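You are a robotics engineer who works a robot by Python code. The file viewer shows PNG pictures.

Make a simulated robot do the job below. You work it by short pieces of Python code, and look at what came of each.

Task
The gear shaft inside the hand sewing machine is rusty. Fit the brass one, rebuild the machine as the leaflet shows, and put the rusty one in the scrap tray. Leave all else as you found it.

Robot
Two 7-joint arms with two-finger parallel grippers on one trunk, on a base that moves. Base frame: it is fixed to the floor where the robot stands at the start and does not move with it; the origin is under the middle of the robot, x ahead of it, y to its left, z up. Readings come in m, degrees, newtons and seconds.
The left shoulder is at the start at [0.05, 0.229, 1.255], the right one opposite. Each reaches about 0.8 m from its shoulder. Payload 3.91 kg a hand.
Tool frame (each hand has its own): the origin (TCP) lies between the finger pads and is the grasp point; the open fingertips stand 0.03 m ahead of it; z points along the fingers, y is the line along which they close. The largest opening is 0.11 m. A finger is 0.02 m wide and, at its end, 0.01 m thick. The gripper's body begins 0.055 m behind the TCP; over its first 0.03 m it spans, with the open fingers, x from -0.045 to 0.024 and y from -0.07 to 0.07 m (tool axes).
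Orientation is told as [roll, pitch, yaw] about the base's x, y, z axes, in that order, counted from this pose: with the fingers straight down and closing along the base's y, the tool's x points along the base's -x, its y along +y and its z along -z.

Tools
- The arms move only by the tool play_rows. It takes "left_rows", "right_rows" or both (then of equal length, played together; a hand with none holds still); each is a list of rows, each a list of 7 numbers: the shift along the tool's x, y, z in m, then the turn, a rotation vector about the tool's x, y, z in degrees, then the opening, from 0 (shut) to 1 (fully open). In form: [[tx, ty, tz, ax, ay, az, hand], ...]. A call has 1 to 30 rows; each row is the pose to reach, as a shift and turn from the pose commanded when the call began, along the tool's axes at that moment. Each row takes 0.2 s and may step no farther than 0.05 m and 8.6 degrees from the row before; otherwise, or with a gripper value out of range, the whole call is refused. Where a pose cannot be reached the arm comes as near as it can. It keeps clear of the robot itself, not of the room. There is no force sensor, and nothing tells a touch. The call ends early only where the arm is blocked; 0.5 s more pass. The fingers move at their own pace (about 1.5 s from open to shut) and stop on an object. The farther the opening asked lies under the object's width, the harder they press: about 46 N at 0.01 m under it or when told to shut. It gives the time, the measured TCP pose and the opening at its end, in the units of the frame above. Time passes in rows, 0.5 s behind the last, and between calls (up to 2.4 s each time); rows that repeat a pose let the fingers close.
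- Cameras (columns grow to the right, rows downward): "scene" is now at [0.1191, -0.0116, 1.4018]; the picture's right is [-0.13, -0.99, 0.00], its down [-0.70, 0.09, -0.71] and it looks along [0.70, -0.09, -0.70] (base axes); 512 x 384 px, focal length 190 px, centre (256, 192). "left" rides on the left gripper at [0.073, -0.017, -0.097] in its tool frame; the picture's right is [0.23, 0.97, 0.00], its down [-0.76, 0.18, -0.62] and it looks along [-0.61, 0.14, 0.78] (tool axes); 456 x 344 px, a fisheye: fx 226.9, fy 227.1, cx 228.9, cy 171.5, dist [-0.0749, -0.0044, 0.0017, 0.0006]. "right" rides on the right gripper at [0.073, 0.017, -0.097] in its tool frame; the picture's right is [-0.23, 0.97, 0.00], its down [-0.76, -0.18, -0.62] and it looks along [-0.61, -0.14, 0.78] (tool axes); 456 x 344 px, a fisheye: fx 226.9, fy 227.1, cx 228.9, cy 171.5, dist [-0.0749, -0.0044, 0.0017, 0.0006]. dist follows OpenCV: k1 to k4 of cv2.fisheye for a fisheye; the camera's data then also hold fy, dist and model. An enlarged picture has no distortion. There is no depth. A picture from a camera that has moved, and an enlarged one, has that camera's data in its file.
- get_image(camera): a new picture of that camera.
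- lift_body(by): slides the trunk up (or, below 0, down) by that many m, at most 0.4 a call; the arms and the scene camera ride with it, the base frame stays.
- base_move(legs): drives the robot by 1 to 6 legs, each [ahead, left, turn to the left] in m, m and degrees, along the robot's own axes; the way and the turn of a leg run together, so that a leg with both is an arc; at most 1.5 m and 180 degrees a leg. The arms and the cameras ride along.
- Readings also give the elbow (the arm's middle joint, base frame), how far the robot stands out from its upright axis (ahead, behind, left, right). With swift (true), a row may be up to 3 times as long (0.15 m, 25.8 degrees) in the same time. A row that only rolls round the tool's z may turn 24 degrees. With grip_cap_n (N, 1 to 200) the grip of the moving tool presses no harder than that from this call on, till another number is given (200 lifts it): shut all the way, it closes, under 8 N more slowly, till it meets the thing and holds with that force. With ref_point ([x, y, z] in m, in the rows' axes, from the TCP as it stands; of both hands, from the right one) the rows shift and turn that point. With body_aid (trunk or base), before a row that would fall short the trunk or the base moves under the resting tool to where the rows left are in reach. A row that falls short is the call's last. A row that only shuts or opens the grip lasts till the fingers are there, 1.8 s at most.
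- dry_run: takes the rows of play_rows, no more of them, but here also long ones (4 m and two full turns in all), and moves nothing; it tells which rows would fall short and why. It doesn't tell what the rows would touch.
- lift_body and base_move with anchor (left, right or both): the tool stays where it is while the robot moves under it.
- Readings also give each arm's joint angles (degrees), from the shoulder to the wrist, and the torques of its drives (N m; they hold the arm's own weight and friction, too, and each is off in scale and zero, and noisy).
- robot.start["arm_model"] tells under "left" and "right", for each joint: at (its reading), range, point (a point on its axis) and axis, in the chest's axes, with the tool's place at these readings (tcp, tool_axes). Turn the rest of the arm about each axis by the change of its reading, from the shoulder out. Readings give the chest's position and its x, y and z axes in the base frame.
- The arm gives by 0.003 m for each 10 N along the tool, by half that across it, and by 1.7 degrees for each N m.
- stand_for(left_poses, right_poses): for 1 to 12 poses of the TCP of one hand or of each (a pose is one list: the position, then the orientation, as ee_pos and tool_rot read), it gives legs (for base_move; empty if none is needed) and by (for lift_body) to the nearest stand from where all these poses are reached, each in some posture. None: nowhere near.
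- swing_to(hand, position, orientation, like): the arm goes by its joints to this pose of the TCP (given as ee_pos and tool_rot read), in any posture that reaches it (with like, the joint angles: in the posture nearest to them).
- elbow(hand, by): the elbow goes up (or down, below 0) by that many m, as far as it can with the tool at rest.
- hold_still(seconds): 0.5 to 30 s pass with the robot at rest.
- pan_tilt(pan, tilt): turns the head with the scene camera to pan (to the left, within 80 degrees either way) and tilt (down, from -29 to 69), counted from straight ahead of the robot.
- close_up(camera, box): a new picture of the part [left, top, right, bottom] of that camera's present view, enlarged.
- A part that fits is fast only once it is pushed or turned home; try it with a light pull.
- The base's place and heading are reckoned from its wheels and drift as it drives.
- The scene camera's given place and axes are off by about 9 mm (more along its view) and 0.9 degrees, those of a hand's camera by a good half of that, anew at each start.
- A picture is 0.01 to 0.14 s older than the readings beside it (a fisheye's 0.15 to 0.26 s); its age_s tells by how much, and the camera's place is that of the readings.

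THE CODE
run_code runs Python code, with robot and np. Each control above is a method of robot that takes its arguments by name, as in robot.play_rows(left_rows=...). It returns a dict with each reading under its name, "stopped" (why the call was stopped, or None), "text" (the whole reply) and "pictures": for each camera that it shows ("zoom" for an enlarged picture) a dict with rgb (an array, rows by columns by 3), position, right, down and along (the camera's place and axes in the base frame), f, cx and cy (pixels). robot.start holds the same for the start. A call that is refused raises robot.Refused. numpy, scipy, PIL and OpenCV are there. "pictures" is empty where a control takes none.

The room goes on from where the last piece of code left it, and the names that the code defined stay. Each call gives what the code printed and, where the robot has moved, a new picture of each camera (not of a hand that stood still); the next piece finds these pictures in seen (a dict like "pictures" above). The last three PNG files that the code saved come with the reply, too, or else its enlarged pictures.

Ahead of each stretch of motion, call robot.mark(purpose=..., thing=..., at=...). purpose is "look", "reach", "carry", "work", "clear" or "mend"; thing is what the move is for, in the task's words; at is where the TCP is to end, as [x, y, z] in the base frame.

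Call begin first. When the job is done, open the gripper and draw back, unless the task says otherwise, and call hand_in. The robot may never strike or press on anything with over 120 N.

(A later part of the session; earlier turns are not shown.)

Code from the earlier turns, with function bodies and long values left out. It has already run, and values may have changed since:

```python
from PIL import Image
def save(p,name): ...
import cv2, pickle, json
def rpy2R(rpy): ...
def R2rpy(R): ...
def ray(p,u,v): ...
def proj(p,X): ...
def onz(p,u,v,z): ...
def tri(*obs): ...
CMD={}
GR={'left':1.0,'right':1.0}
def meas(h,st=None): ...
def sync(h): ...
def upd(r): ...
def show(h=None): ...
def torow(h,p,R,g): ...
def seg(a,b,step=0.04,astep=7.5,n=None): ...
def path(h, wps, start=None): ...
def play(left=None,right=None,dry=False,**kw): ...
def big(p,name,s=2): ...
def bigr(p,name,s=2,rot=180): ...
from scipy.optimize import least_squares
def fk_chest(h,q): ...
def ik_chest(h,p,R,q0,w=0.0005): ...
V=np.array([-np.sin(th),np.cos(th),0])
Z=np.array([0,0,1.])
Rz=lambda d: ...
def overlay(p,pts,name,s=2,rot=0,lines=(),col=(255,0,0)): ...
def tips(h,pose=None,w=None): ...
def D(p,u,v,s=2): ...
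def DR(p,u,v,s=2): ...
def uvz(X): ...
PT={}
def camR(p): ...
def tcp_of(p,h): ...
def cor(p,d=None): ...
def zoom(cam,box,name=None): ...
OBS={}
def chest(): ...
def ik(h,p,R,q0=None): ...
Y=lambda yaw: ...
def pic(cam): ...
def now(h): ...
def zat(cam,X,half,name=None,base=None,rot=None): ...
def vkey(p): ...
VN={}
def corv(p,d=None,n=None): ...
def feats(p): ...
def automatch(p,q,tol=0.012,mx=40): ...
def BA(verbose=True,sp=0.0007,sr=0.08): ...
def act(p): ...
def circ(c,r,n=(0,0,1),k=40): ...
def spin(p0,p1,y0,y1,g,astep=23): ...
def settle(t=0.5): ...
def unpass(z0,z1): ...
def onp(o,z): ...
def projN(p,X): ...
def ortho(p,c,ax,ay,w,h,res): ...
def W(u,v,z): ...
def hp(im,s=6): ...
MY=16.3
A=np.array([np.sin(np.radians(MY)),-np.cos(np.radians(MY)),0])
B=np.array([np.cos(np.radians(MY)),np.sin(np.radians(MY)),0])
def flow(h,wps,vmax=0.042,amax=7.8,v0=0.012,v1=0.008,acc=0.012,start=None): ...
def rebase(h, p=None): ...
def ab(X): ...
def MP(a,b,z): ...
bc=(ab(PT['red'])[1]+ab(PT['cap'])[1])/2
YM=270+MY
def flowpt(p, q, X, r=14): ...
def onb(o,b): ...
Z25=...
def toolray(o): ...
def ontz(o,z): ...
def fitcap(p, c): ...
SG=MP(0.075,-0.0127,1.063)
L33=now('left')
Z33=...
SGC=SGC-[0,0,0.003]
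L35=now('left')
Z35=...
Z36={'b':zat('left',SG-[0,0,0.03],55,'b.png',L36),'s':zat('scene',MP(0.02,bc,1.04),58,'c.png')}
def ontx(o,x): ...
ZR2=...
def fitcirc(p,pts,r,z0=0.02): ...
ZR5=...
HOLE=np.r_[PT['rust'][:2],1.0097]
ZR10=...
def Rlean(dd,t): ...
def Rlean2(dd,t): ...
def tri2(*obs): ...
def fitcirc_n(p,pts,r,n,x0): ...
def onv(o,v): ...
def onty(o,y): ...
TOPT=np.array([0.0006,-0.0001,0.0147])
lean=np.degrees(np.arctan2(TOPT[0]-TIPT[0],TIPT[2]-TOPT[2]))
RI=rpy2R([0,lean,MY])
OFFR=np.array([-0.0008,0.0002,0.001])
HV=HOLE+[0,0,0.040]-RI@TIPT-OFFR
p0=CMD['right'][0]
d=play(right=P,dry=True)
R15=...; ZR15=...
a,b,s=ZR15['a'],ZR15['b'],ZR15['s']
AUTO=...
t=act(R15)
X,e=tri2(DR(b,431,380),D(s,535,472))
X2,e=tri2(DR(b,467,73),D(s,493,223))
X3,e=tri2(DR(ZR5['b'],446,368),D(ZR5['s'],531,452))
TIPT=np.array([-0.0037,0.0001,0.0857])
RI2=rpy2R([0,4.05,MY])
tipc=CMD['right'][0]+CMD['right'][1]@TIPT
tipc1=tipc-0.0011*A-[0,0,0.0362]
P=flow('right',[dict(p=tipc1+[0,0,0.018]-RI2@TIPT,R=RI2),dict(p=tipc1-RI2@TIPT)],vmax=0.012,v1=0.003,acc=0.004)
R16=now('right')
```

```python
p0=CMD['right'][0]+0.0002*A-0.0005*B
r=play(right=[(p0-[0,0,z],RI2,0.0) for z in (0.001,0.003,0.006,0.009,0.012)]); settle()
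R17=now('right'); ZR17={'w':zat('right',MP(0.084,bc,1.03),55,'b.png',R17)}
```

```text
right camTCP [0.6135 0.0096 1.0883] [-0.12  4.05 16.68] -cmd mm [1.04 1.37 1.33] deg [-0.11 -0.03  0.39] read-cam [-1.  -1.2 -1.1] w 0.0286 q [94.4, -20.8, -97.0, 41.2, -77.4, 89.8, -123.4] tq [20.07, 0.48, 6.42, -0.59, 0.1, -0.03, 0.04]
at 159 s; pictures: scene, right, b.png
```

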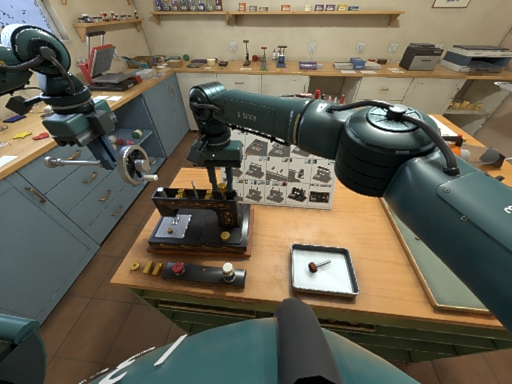

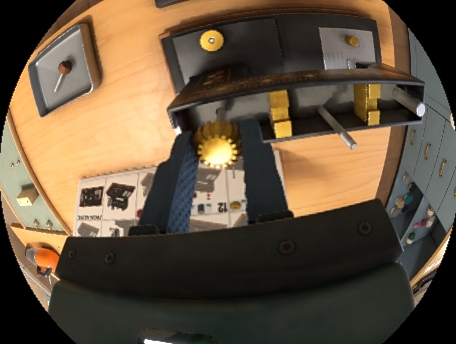

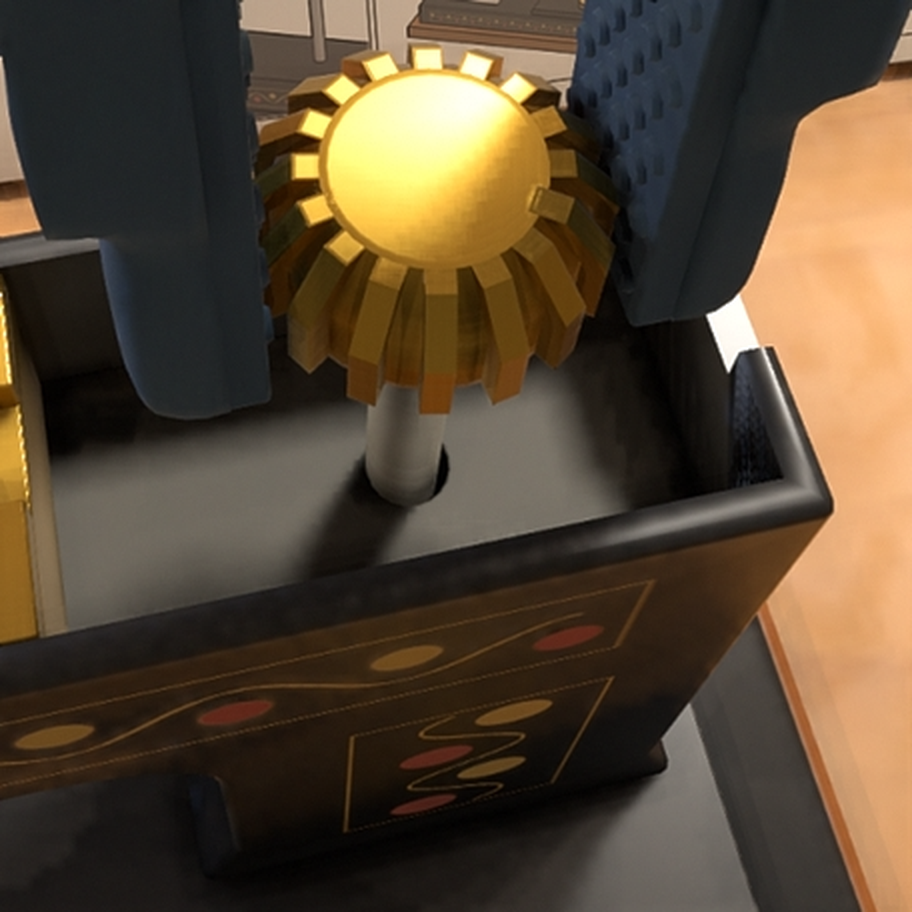

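```python
p0=CMD['right'][0]+0.0005*A
GI=p0-[0,0,0.0452]
r=play(right=flow('right',[dict(p=p0-[0,0,0.005]),dict(p=GI)],vmax=0.009,v0=0.004,v1=0.003,acc=0.003)); settle()
R18=now('right'); ZR18={'b':zat('right',MP(0.085,bc,1.025),50,'a.png',R18)}
if abs(meas('right')[0][2]-1.0425)<0.003:
    r=play(right=[(GI,RI2,0.305)]); settle()
    R19=now('right'); ZR19={'b':zat('right',MP(0.085,bc,1.025),50,'b.png',R19),'s':zat('scene',MP(0.085,bc,1.04),32,'c.png')}
```

```text
right camTCP [0.6126 0.0078 1.0424] [-0.05  4.04 16.73] -cmd mm [-0.01  0.03  0.63] deg [-0.05 -0.03  0.43] read-cam [-0.1  0.7 -0.5] w 0.0289 q [89.7, -20.8, -99.6, 41.3, -79.6, 85.7, -123.5] tq [20.17, 0.65, 6.18, -0.74, 0.04, 0.11, 0.03]
right camTCP [0.6128 0.0073 1.042 ] [ 0.07  4.   16.39] -cmd mm [ 0.21 -0.46  0.24] deg [ 0.08 -0.03  0.08] read-cam [-0.8 -0.1 -0.3] w 0.0331 q [89.6, -20.5, -99.6, 41.7, -79.6, 85.5, -123.1] tq [19.11, 0.09, 6.03, -0.77, 0.04, 0.08, 0.02]
at 163 s; pictures: scene, right, a.png, b.png, c.png
```

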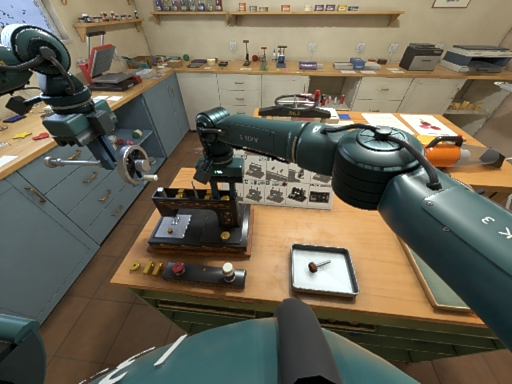

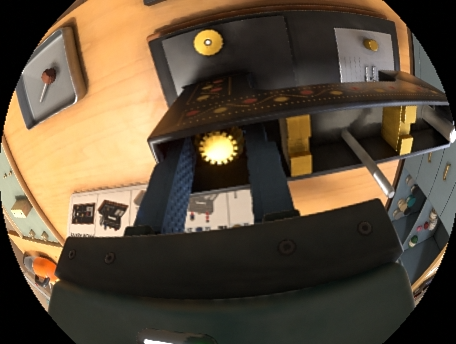

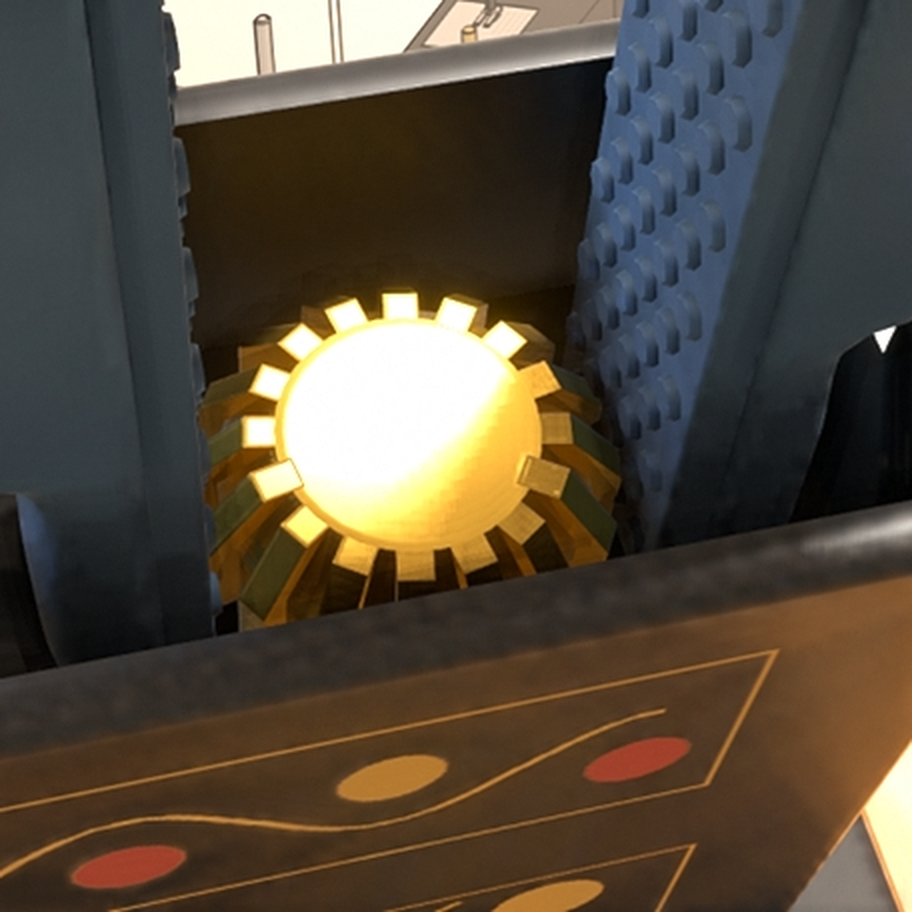

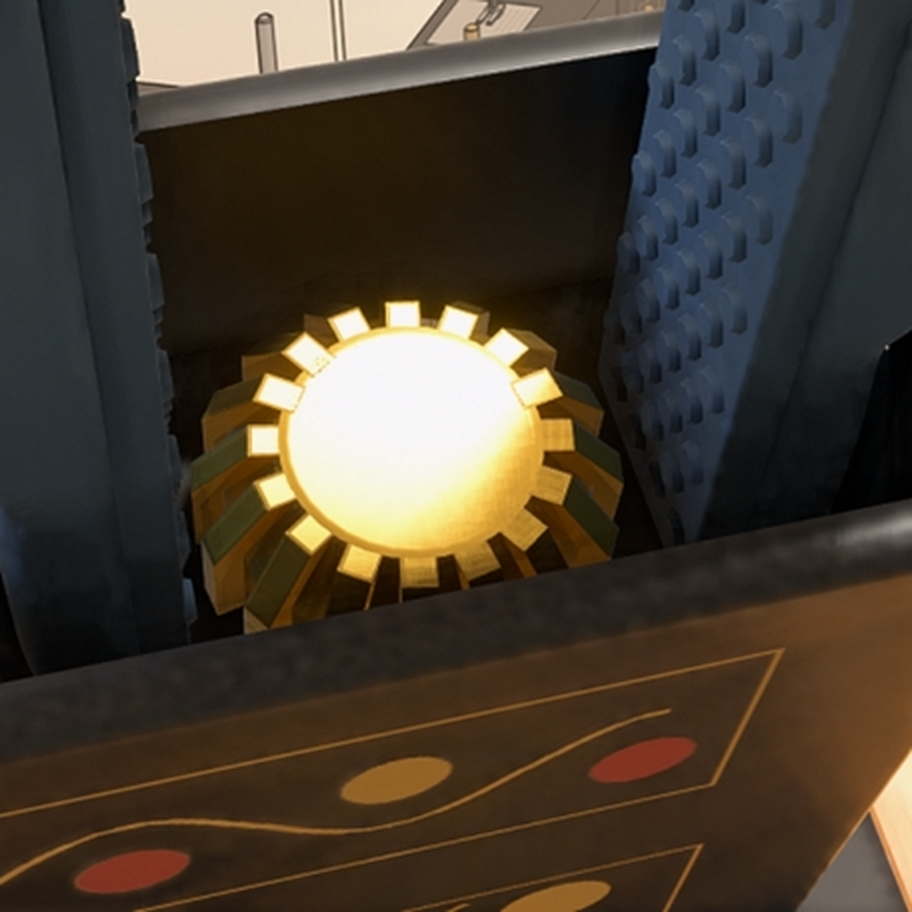

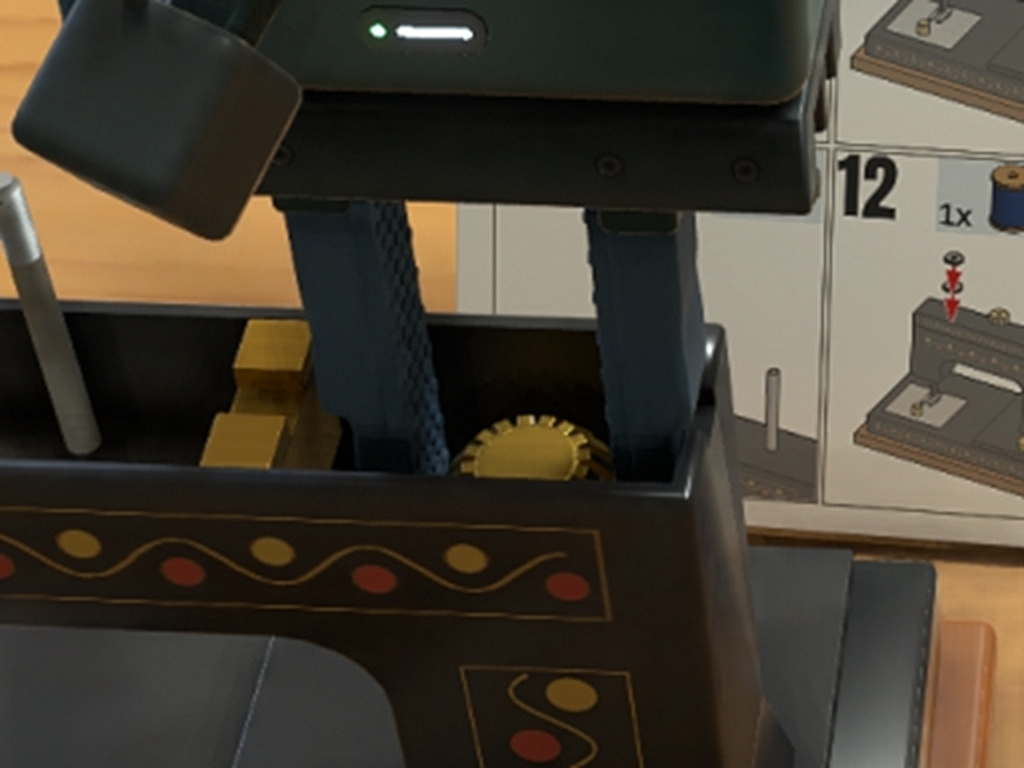

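```python
def locview(p,refs,tol=0.003,mx=60,verbose=True):
    # refine one view's pose from matches with earlier, already adjusted pairs of pictures
    pts=[]
    for q,r1,r2 in refs:
        k0,d0=feats(q);k1,d1=feats(r1);k2,d2=feats(r2); bf=cv2.BFMatcher()
        m12={m.queryIdx:m.trainIdx for m,n in bf.knnMatch(d1,d2,k=2) if m.distance<0.75*n.distance}
        for m,n in bf.knnMatch(d0,d1,k=2):
            if m.distance<0.75*n.distance and m.trainIdx in m12:
                X,e=tri((corv(r1),*k1[m.trainIdx]),(corv(r2),*k2[m12[m.trainIdx]]))
                if np.abs(e).max()<0.6 and np.linalg.norm(proj(corv(q),X)-k0[m.queryIdx])/q['f']<0.012: pts.append((q,X,k0[m.queryIdx]))
    return pts
for nm,bb,uv in (('R18',ZR18['b'],(408,433)),('R19',ZR19['b'],(411,441)),('R2',ZR2['b'],(402,428))):
    print(nm,ab(onb(DR(bb,*uv),-0.0125)),ontz(DR(bb,*uv),0.0141),ontz(DR(bb,*uv),0.019))
print('R15',ontz(DR(ZR15['b'],467,73),0.0141),'R17',ontz(DR(ZR17['w'],435,168),0.0141))
print(ab(onb(D(ZR19['s'],526,454),-0.0125)),ab(onb(D(ZR2['s'],522,462),-0.0125)))
def crop(p,c,ax,ay,w,h,res=0.0001): return ortho(corv(p),c,ax,ay,w,h,res)
Image.fromarray(np.hstack([crop(p,MP(0.083,-0.0125,1.03),A,-Z,0.07,0.06,0.00015) for p in (ZR2['s'],ZR19['s'])])).save('a.png')
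Image.fromarray(np.hstack([crop(p,MP(0.083,-0.0125,1.023),A,-B,0.04,0.05,0.0001) for p in (ZR2['b'],ZR18['b'],ZR19['b'])])).save('b.png')
```

```text
R18 [ 0.0833 -0.0125  1.0256] [0.0029 0.0007 0.0141] [-0.0002 -0.0003  0.019 ]
R19 [ 0.0834 -0.0125  1.0244] [0.0034 0.0012 0.0141] [0.0004 0.0003 0.019 ]
R2 [ 0.0824 -0.0125  1.0253] [0.0029 0.0023 0.0141] [-0.0002  0.0014  0.019 ]
R15 [0.0016 0.0001 0.0141] R17 [ 0.0014 -0.      0.0141]
[ 0.0837 -0.0125  1.0246] [ 0.0827 -0.0125  1.0235]
at 163 s; pictures: a.png, b.png
```

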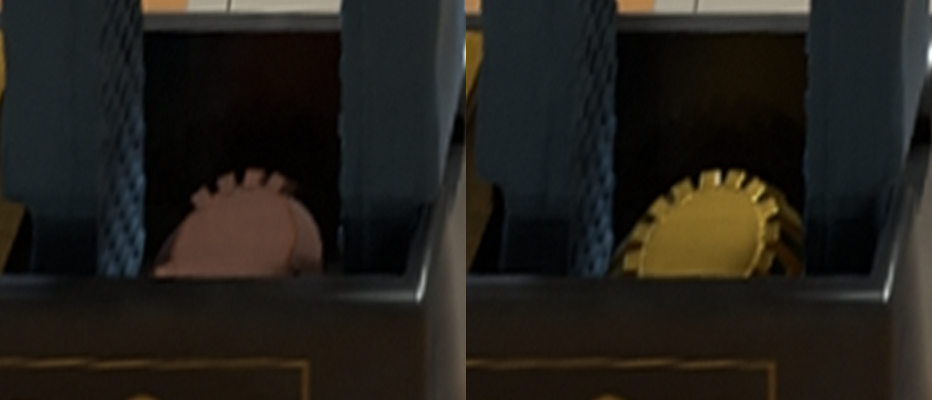

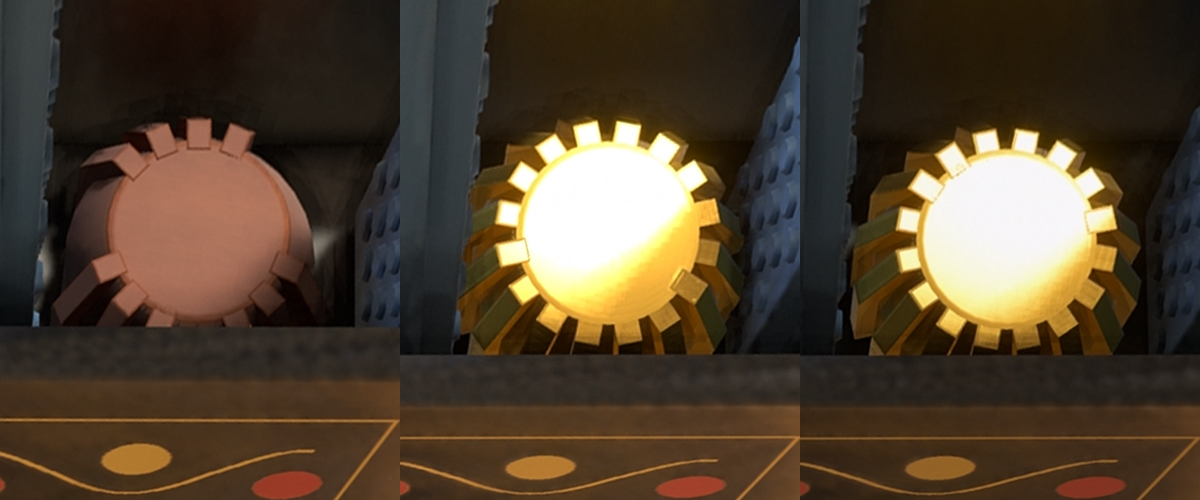

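```python
p0=CMD['right'][0]
RREST=W(0.14,-0.72,1.10)
PR=flow('right',[dict(p=p0+[0,0,0.05]),dict(p=p0+[0,0,0.085]+0.04*A,R=Y(14),g=0.5),dict(p=W(0.17,-0.55,1.13),R=Y(5),g=0.9),dict(p=RREST,R=Y(0),g=1.0)],v0=0.008,acc=0.009)
PL=flow('left',[dict(p=MP(0.0,-0.02,1.172)),dict(p=SGC+[0,0,0.10]-0.01*A),dict(p=SGC+[0,0,0.06]),dict(p=SGC+[0,0,0.028])],vmax=0.03,v0=0.006,acc=0.006,v1=0.005)
k=5; PL=[(CMD['left'][0],CMD['left'][1],GR['left'])]*k+PL
PR2=PR+[PR[-1]]*(len(PL)-len(PR)); print(len(PL),len(PR),[round(float(ab(r_[0])[0]-ab(l_[0])[0]),2) for l_,r_ in zip(PL,PR2)])
Lh=pic('left'); ZH={'b':zoom('left',[168,95,278,205])}
print([ontz(DR(Z36['b'],*uv),0.024) for uv in[(282,640)]])
Image.fromarray(np.hstack([ortho(cor(p),tcp_of(p,'left')[0]+tcp_of(p,'left')[1]@[0,0,0.024],tcp_of(p,'left')[1][:,1]*-1,tcp_of(p,'left')[1][:,0],0.04,0.08,0.0001) for p in (Z35['b'],Z36['b'],ZH['b'])])).save('a.png')
d=play(left=PL,right=PR,dry=True)
```

```text
20 16 [0.24, 0.24, 0.24, 0.26, 0.3, 0.33, 0.36, 0.39, 0.41, 0.42, 0.43, 0.44, 0.45, 0.44, 0.43, 0.43, 0.42, 0.42, 0.42, 0.42]
[array([0.0248, 0.0035, 0.024 ])]
every row is in reach
at 163 s; pictures: scene, a.png
```

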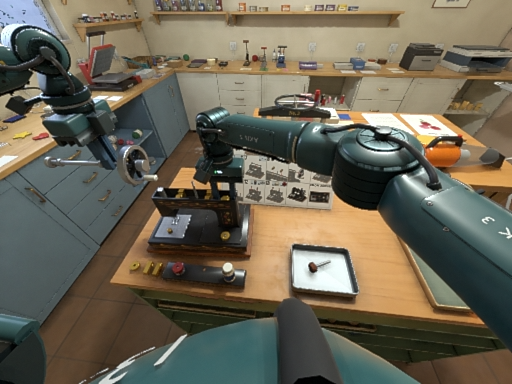

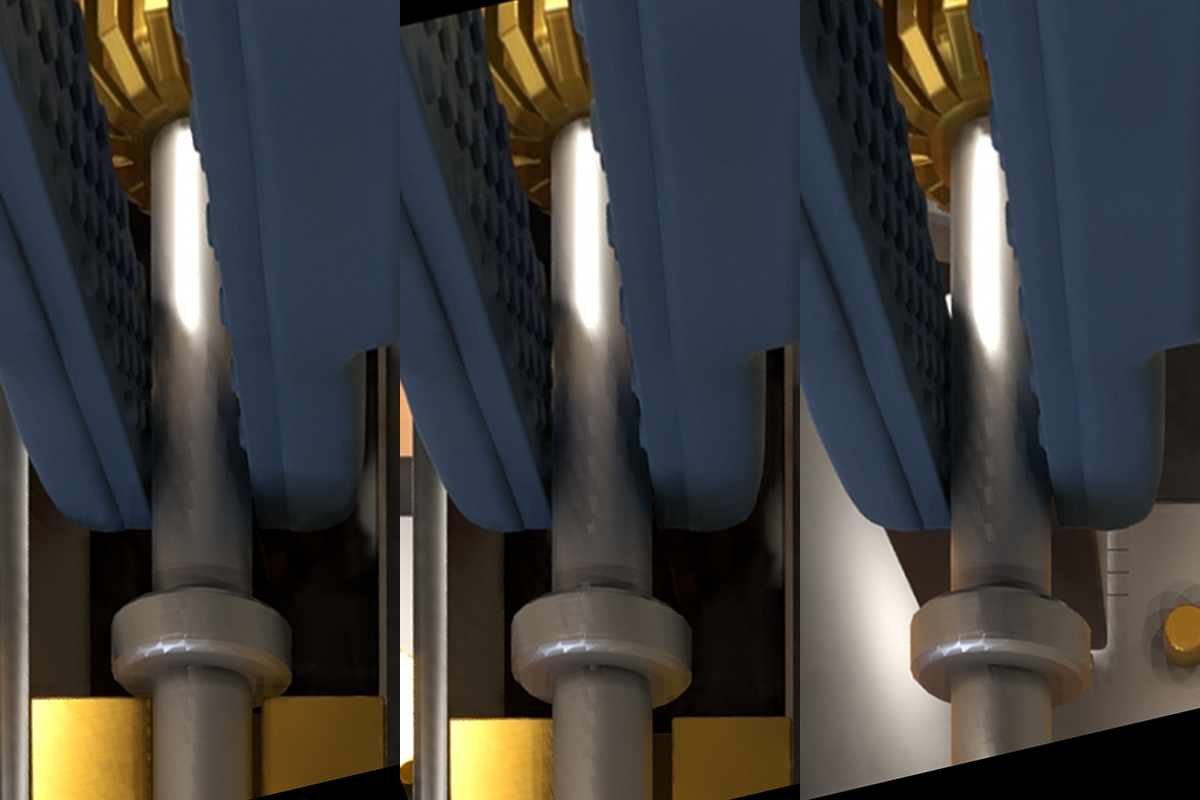

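```python
PL=flow('left',[dict(p=MP(0.0,-0.02,1.172)),dict(p=SGC+[0,0,0.10]-0.01*A),dict(p=SGC+[0,0,0.08]),dict(p=SGC+[0,0,0.052])],vmax=0.03,v0=0.006,acc=0.006,v1=0.005)
robot.mark(purpose='clear',thing='brass gear shaft',at=list(map(float,RREST)))
r=play(right=PR[:5])
if not r['stopped']:
    robot.mark(purpose='carry',thing='main shaft',at=list(map(float,SGC)))
    r=play(left=PL,right=PR[5:]); settle()
    L40=now('left'); Z40={'b':zat('left',SG-[0,0,0.01],65,'a.png',L40),'a':zat('left',MP(0.04,bc,1.04),110,'b.png',L40),'c':zoom('left',[290,100,420,230]),'s':zat('scene',MP(0.02,bc,1.06),58,'c.png')}
```

```text
left camTCP [0.6079 0.0141 1.1125] [  0.17  -0.23 -73.8 ] -cmd mm [-1.27  0.93 -0.37] deg [-0.18 -0.23 -0.1 ] read-cam [ 0.5  0.7 -0.2] w 0.009 q [100.7, 38.4, -97.7, 97.5, -81.8, 87.7, 153.0] tq [15.95, 0.15, 7.3, -1.29, -0.02, 0.01, -0.02]
at 168 s; pictures: scene, right, left, a.png, b.png, c.png
```

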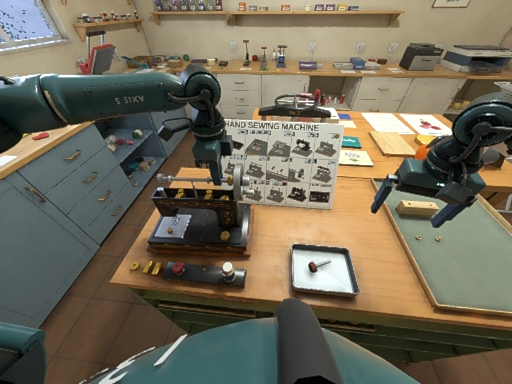

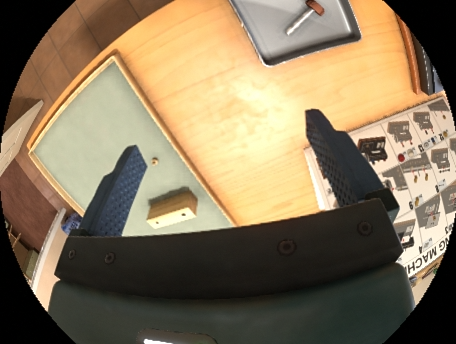

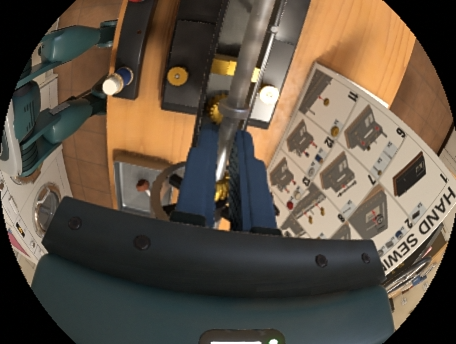

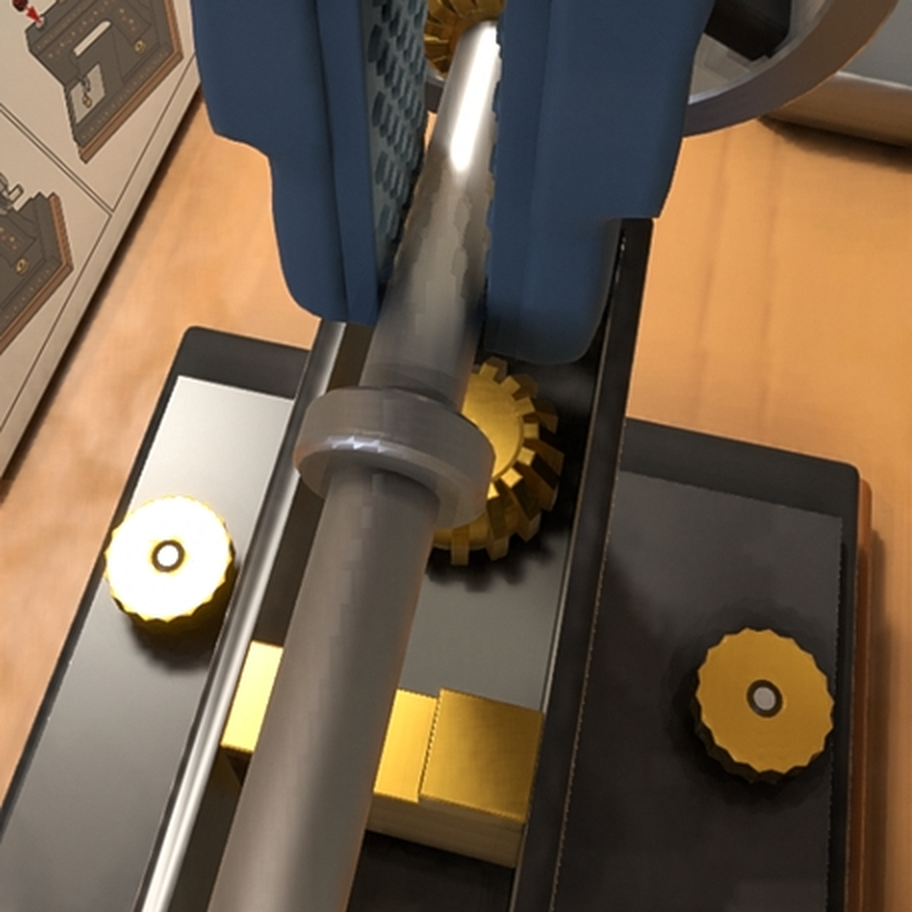

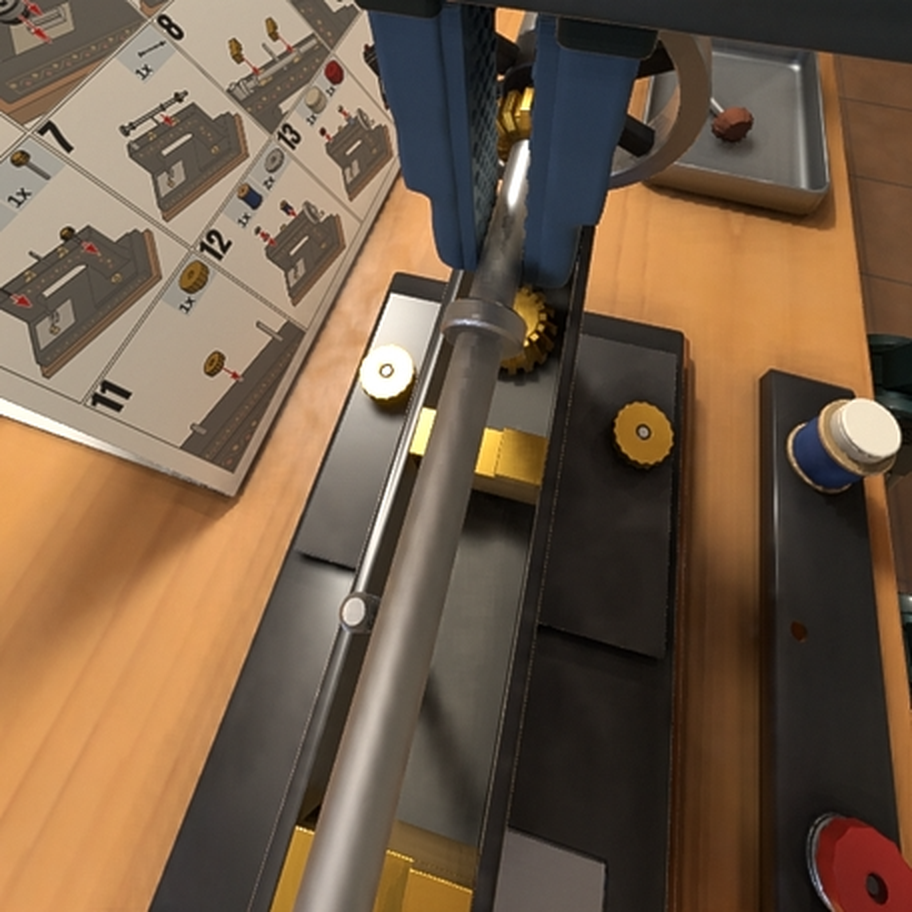

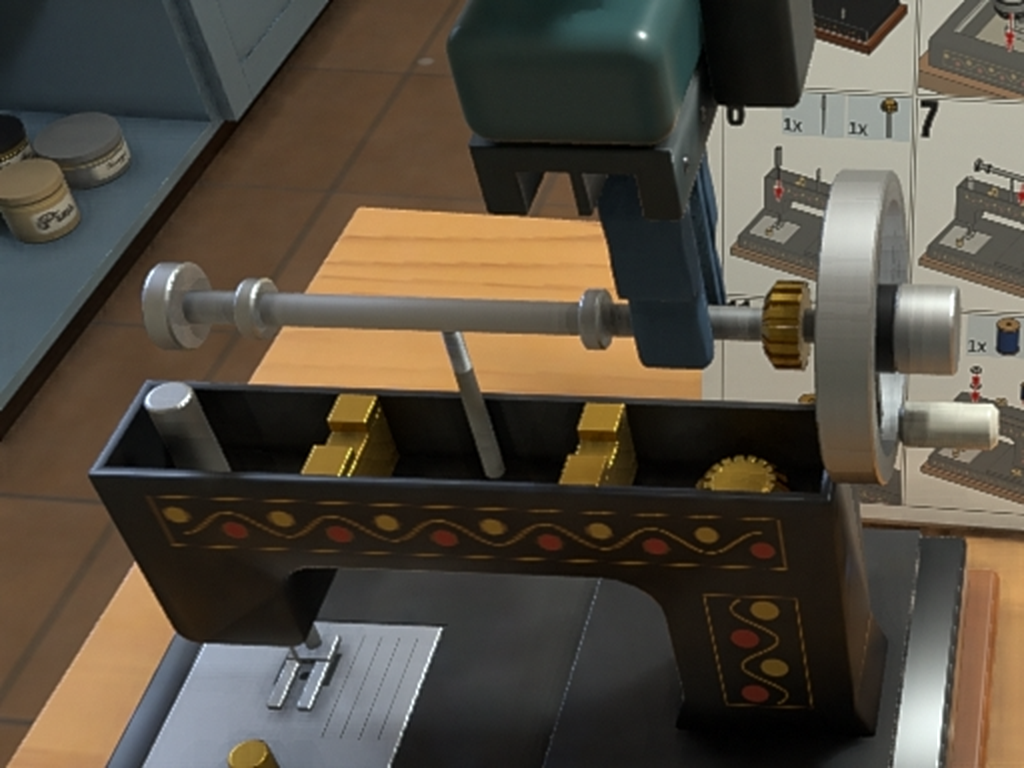

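```python
a,b=Z40['a'],Z40['b']
for k,uv in dict(bnut2=(169,555),bnut=(764,698),s2BR=(252,642),s2BL=(221,747),s2fR=(440,689),s2fL=(419,795)).items(): OBS[k].append(DR(b,*uv))
OBS['nut'].append(DR(a,353,610))
for k,uv in dict(s2BR=(107,696),s2BL=(51,857),s2fR=(426,768),bnut2=(14,671)).items(): OBS[k].append(DR(Z35['b'],*uv))
bigr(Z35['a'],'a.png')
for p,q in [(Z40['c'],Z33['c']),(Z35['c'],Z33['c']),(Z35['c'],Z25['c']),(Z40['c'],Z25['c']),(Z40['s'],Z25['s']),(Z35['s'],Z25['s'])]:
    m=automatch(p,q,tol=0.004,mx=12); print(len(m),end=' '); AUTO+=m
import time; t0=time.time(); BA(verbose=False); print(time.time()-t0)
for nm,p in(('L33',L33),('L35',L35),('L40',L40)): t=act(p); print(nm,'TCP',ab(t[0]),R2rpy(t[1]))
Image.fromarray(np.vstack([ortho(corv(p),MP(0.02,-0.0127,z),A,-Z,0.28,0.04,0.00025) for p,z in ((Z35['s'],1.0375),(Z40['s'],1.0375+act(L40)[0][2]-act(L35)[0][2]))])).save('b.png')
```

```text
12 12 12 12 12 12 left mm [ 1.89 -1.66  3.73] deg [-0.38  0.26  0.1 ] sd [0. 0. 0.] [0. 0. 0.]
right mm [ 5.74 -1.64  6.35] deg [-0.61  0.35 -0.41] sd [0. 0. 0.] [0. 0. 0.]
scene mm [-0.45  1.53  9.21] deg [ 0.77 -0.12  0.36] sd [0. 0. 0.] [0. 0. 0.]
median px 0.060468404640062694 finger [-0.3228  0.8312] tipres [ 1.  -0.3  0.4  0.7 -1.5  0.2 -1.6 -2.5 -1.5  0.5 -0.9  0.6 -0.4 -0.5
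  1.   0.9  0.1  0.3 -0.8  0.3  0.1  0.9  0.7 -0.3  0.7  0.5  0.  -0.4
  0.6 -1.3  1.5  0.2  0.6  0.6  0.1  0.6]
18.0390202999115
L33 TCP [ 0.076  -0.013   1.0812] [  0.2877   0.0173 -73.8642]
L35 TCP [ 0.0748 -0.012   1.0622] [  0.0932   0.0738 -73.9183]
L40 TCP [ 0.0753 -0.0125  1.1131] [  0.2122  -0.2222 -73.8238]
at 168 s; pictures: a.png, b.png
```

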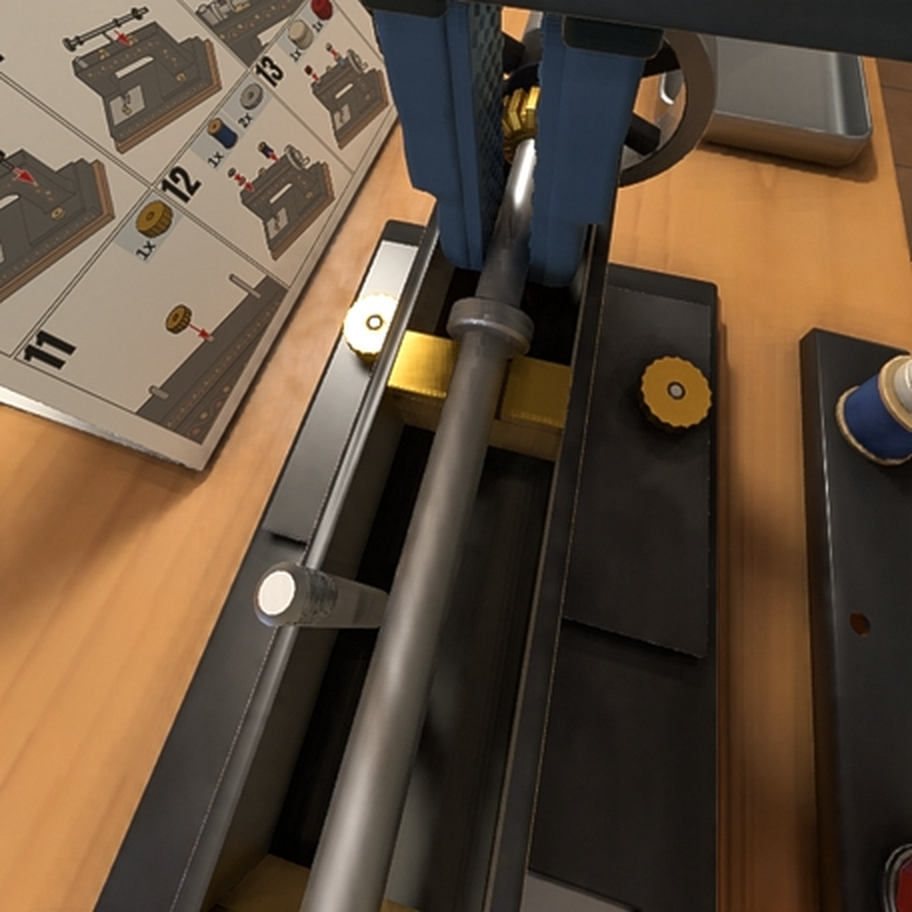

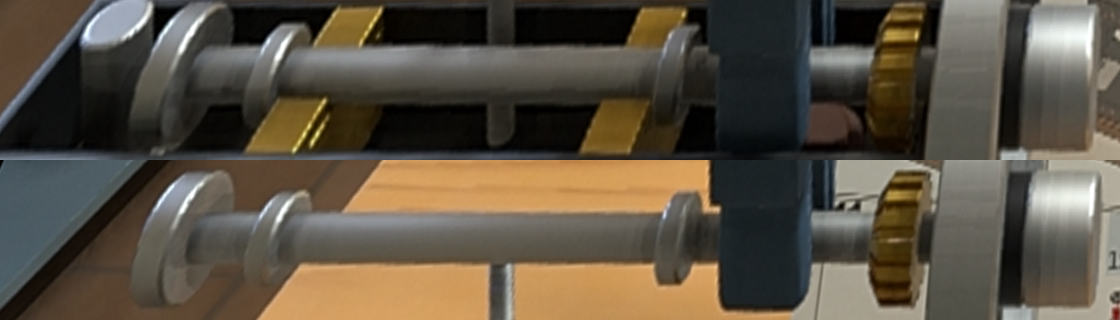

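```python
p0=CMD['left'][0]-0.0004*A+0.0004*B
r=play(left=flow('left',[dict(p=p0-[0,0,0.008]),dict(p=p0-[0,0,0.040])],vmax=0.010,v0=0.004,v1=0.003,acc=0.003)); settle()
L41=now('left'); Z41={'b':zat('left',SG-[0,0,0.03],55,'a.png',L41),'a':zat('left',MP(0.04,bc,1.04),110,'b.png',L41),'c':zoom('left',[290,100,420,230]),'s':zat('scene',MP(0.02,bc,1.04),58,'c.png')}
```

```text
left camTCP [0.6087 0.0158 1.0719] [  0.15  -0.24 -73.76] -cmd mm [-0.72  2.14 -0.97] deg [-0.19 -0.21 -0.06] read-cam [0.6 0.1 1.2] w 0.009 q [97.5, 38.3, -100.8, 97.6, -85.0, 82.9, 153.1] tq [15.86, 0.87, 7.21, -0.83, 0.03, 0.02, -0.01]
at 170 s; pictures: scene, left, a.png, b.png, c.png
```

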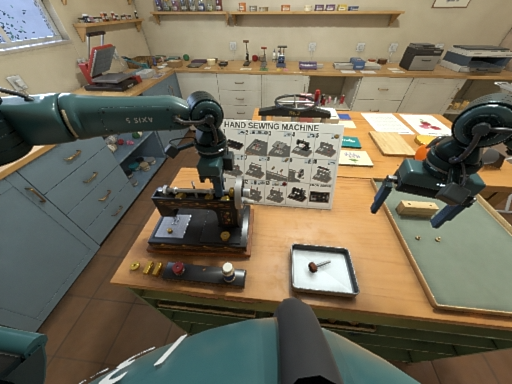

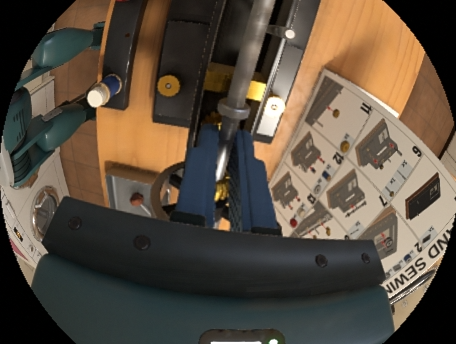

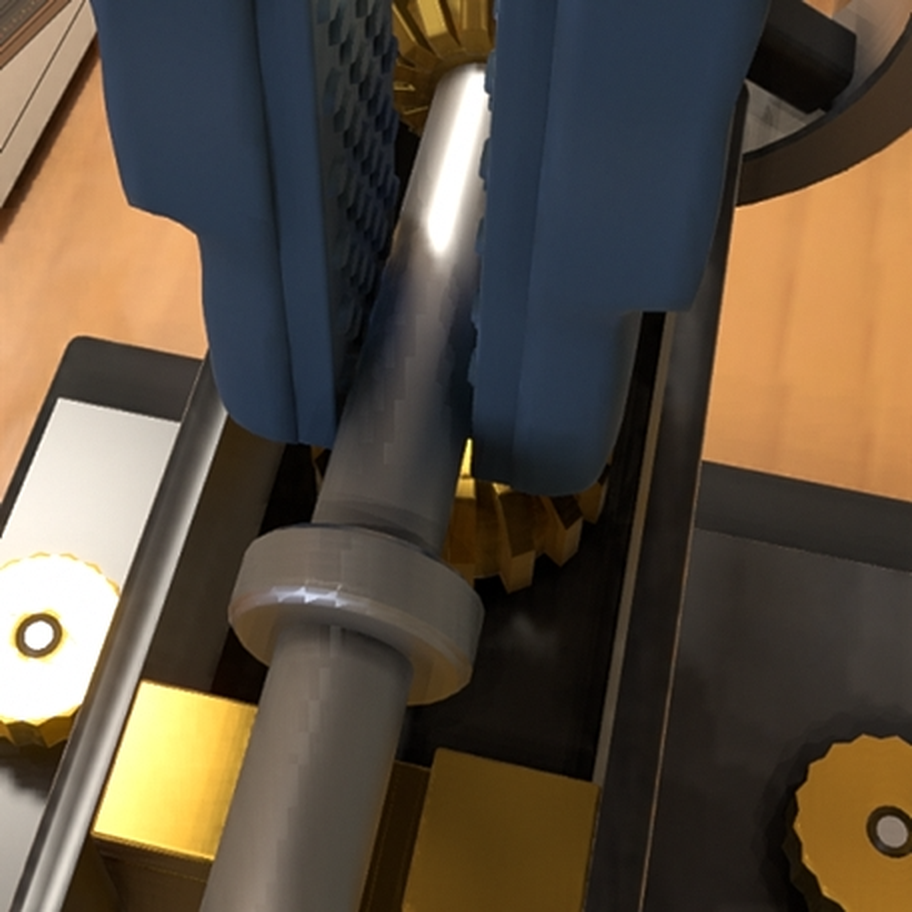

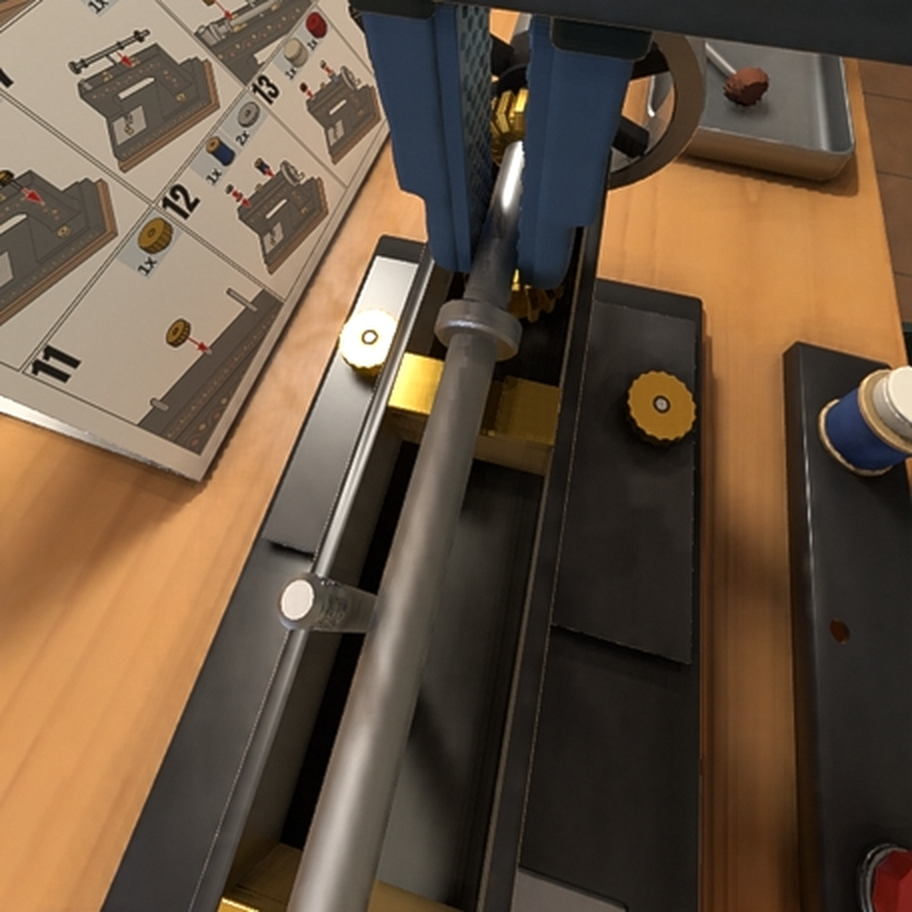

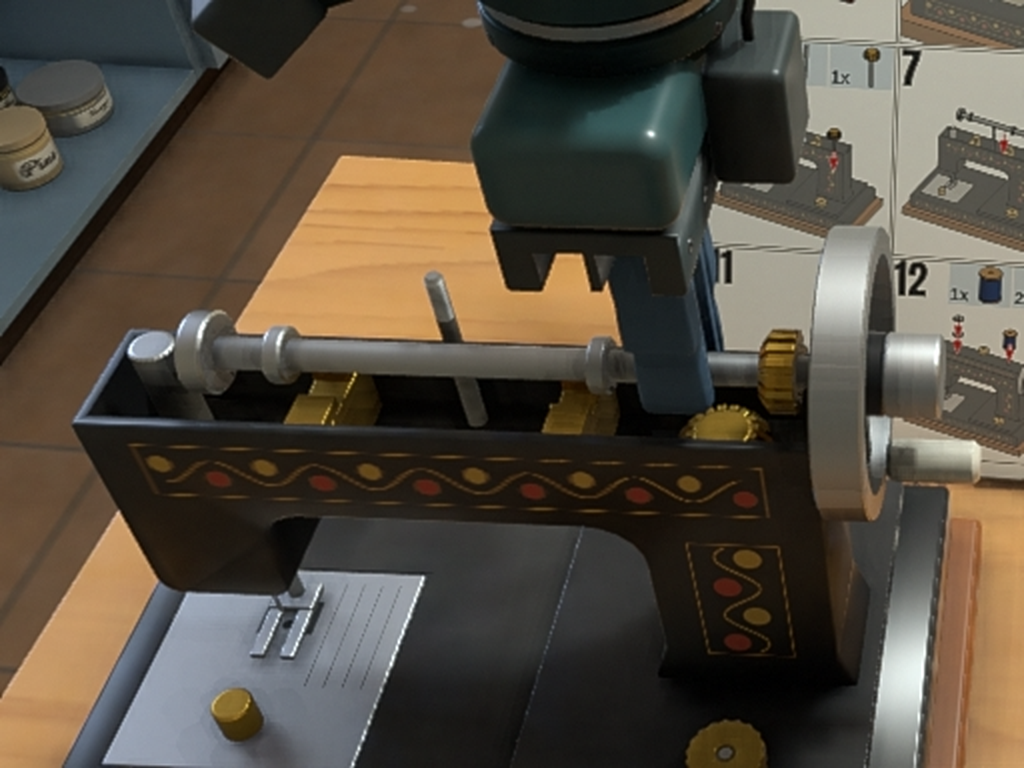

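```python
def pnp(obs,sp=0.001,sr=0.1,pr=True):
    p0=obs[0][1][0]
    def f(n):
        r=[(proj(corv(o[0],n=n),PT[k] if isinstance(k,str) else k)-o[1:])/0.6 for k,o in obs]
        return np.r_[np.concatenate(r),n/np.array([sp]*3+[np.radians(sr)]*3)]
    s=least_squares(f,np.zeros(6),x_scale=1e-3,loss='soft_l1',f_scale=2); VN[vkey(p0)]=s.x
    if p0['cam']!='scene':
        t=act(p0)
        if pr: print('pnp TCP',np.round(ab(t[0])*1000,1),np.round(R2rpy(t[1]),2),'res',np.round(np.linalg.norm(s.fun[:-6].reshape(-1,2),axis=1)*0.6,1))
        return t
b=Z41['b']; t41=pnp([(k,DR(b,*uv)) for k,uv in dict(s2BR=(141,680),s2BL=(92,832),s2fR=(437,750),bnut2=(39,635)).items()]+[('nut',DR(Z41['a'],297,601)),('bnut',DR(Z41['a'],661,404))])
t35=pnp([(k,DR(Z35['b'],*uv)) for k,uv in dict(s2BR=(107,696),s2BL=(51,857),s2fR=(426,768),bnut2=(14,671)).items()]+[('nut',DR(Z35['a'],276,591)),('bnut',DR(Z35['a'],676,391))])
for t in (t35,t41): print([np.round(ab(t[0]+t[1]@[x,0,0.0245])*1000,1) for x in (0.115,0.035,-0.04)])
```

```text
pnp TCP [  74.6  -10.9 1072.5] [  0.2   -0.25 -73.78] res [0.2 0.8 0.7 0.4 0.9 0.2]
pnp TCP [  74.7  -12.  1062.2] [  0.15   0.03 -73.91] res [0.6 0.2 0.3 0.2 0.6 0.7]
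[array([ -40.3,  -11.5, 1037.8]), array([  39.7,  -11.8, 1037.7]), array([ 114.7,  -12.1, 1037.7])]
[array([ -40.3,  -10.6, 1047.5]), array([  39.7,  -10.7, 1047.9]), array([ 114.7,  -10.9, 1048.2])]
at 170 s; pictures: none, as the robot has not moved
```

```python
p0=CMD['left'][0]-0.0011*B
r=play(left=[(p0-[0,0,z],Y(YM-0.1),0.0) for z in (0.001,0.003,0.0055,0.008,0.0105,0.0125)]); settle()
L42=now('left'); Z42={'b':zat('left',SG-[0,0,0.03],55,'a.png',L42),'a':zat('left',MP(0.04,bc,1.04),110,None,L42),'s':zat('scene',MP(0.02,bc,1.04),58,'c.png')}
Image.fromarray(np.vstack([ortho(corv(p),MP(0.02,-0.0127,1.0375),A,-Z,0.28,0.06,0.00025) for p in (Z35['s'],Z42['s'])])).save('b.png')
```

```text
left camTCP [0.6069 0.0155 1.0614] [  0.25  -0.19 -73.74] -cmd mm [-1.49  2.1   1.09] deg [-0.11 -0.29  0.06] read-cam [ 0.8 -0.2  0.8] w 0.009 q [96.4, 38.3, -101.3, 97.9, -86.1, 81.8, 153.5] tq [13.68, 0.5, 5.64, -0.38, 0.17, 0.01, -0.01]
at 172 s; pictures: scene, left, a.png, c.png, b.png
```

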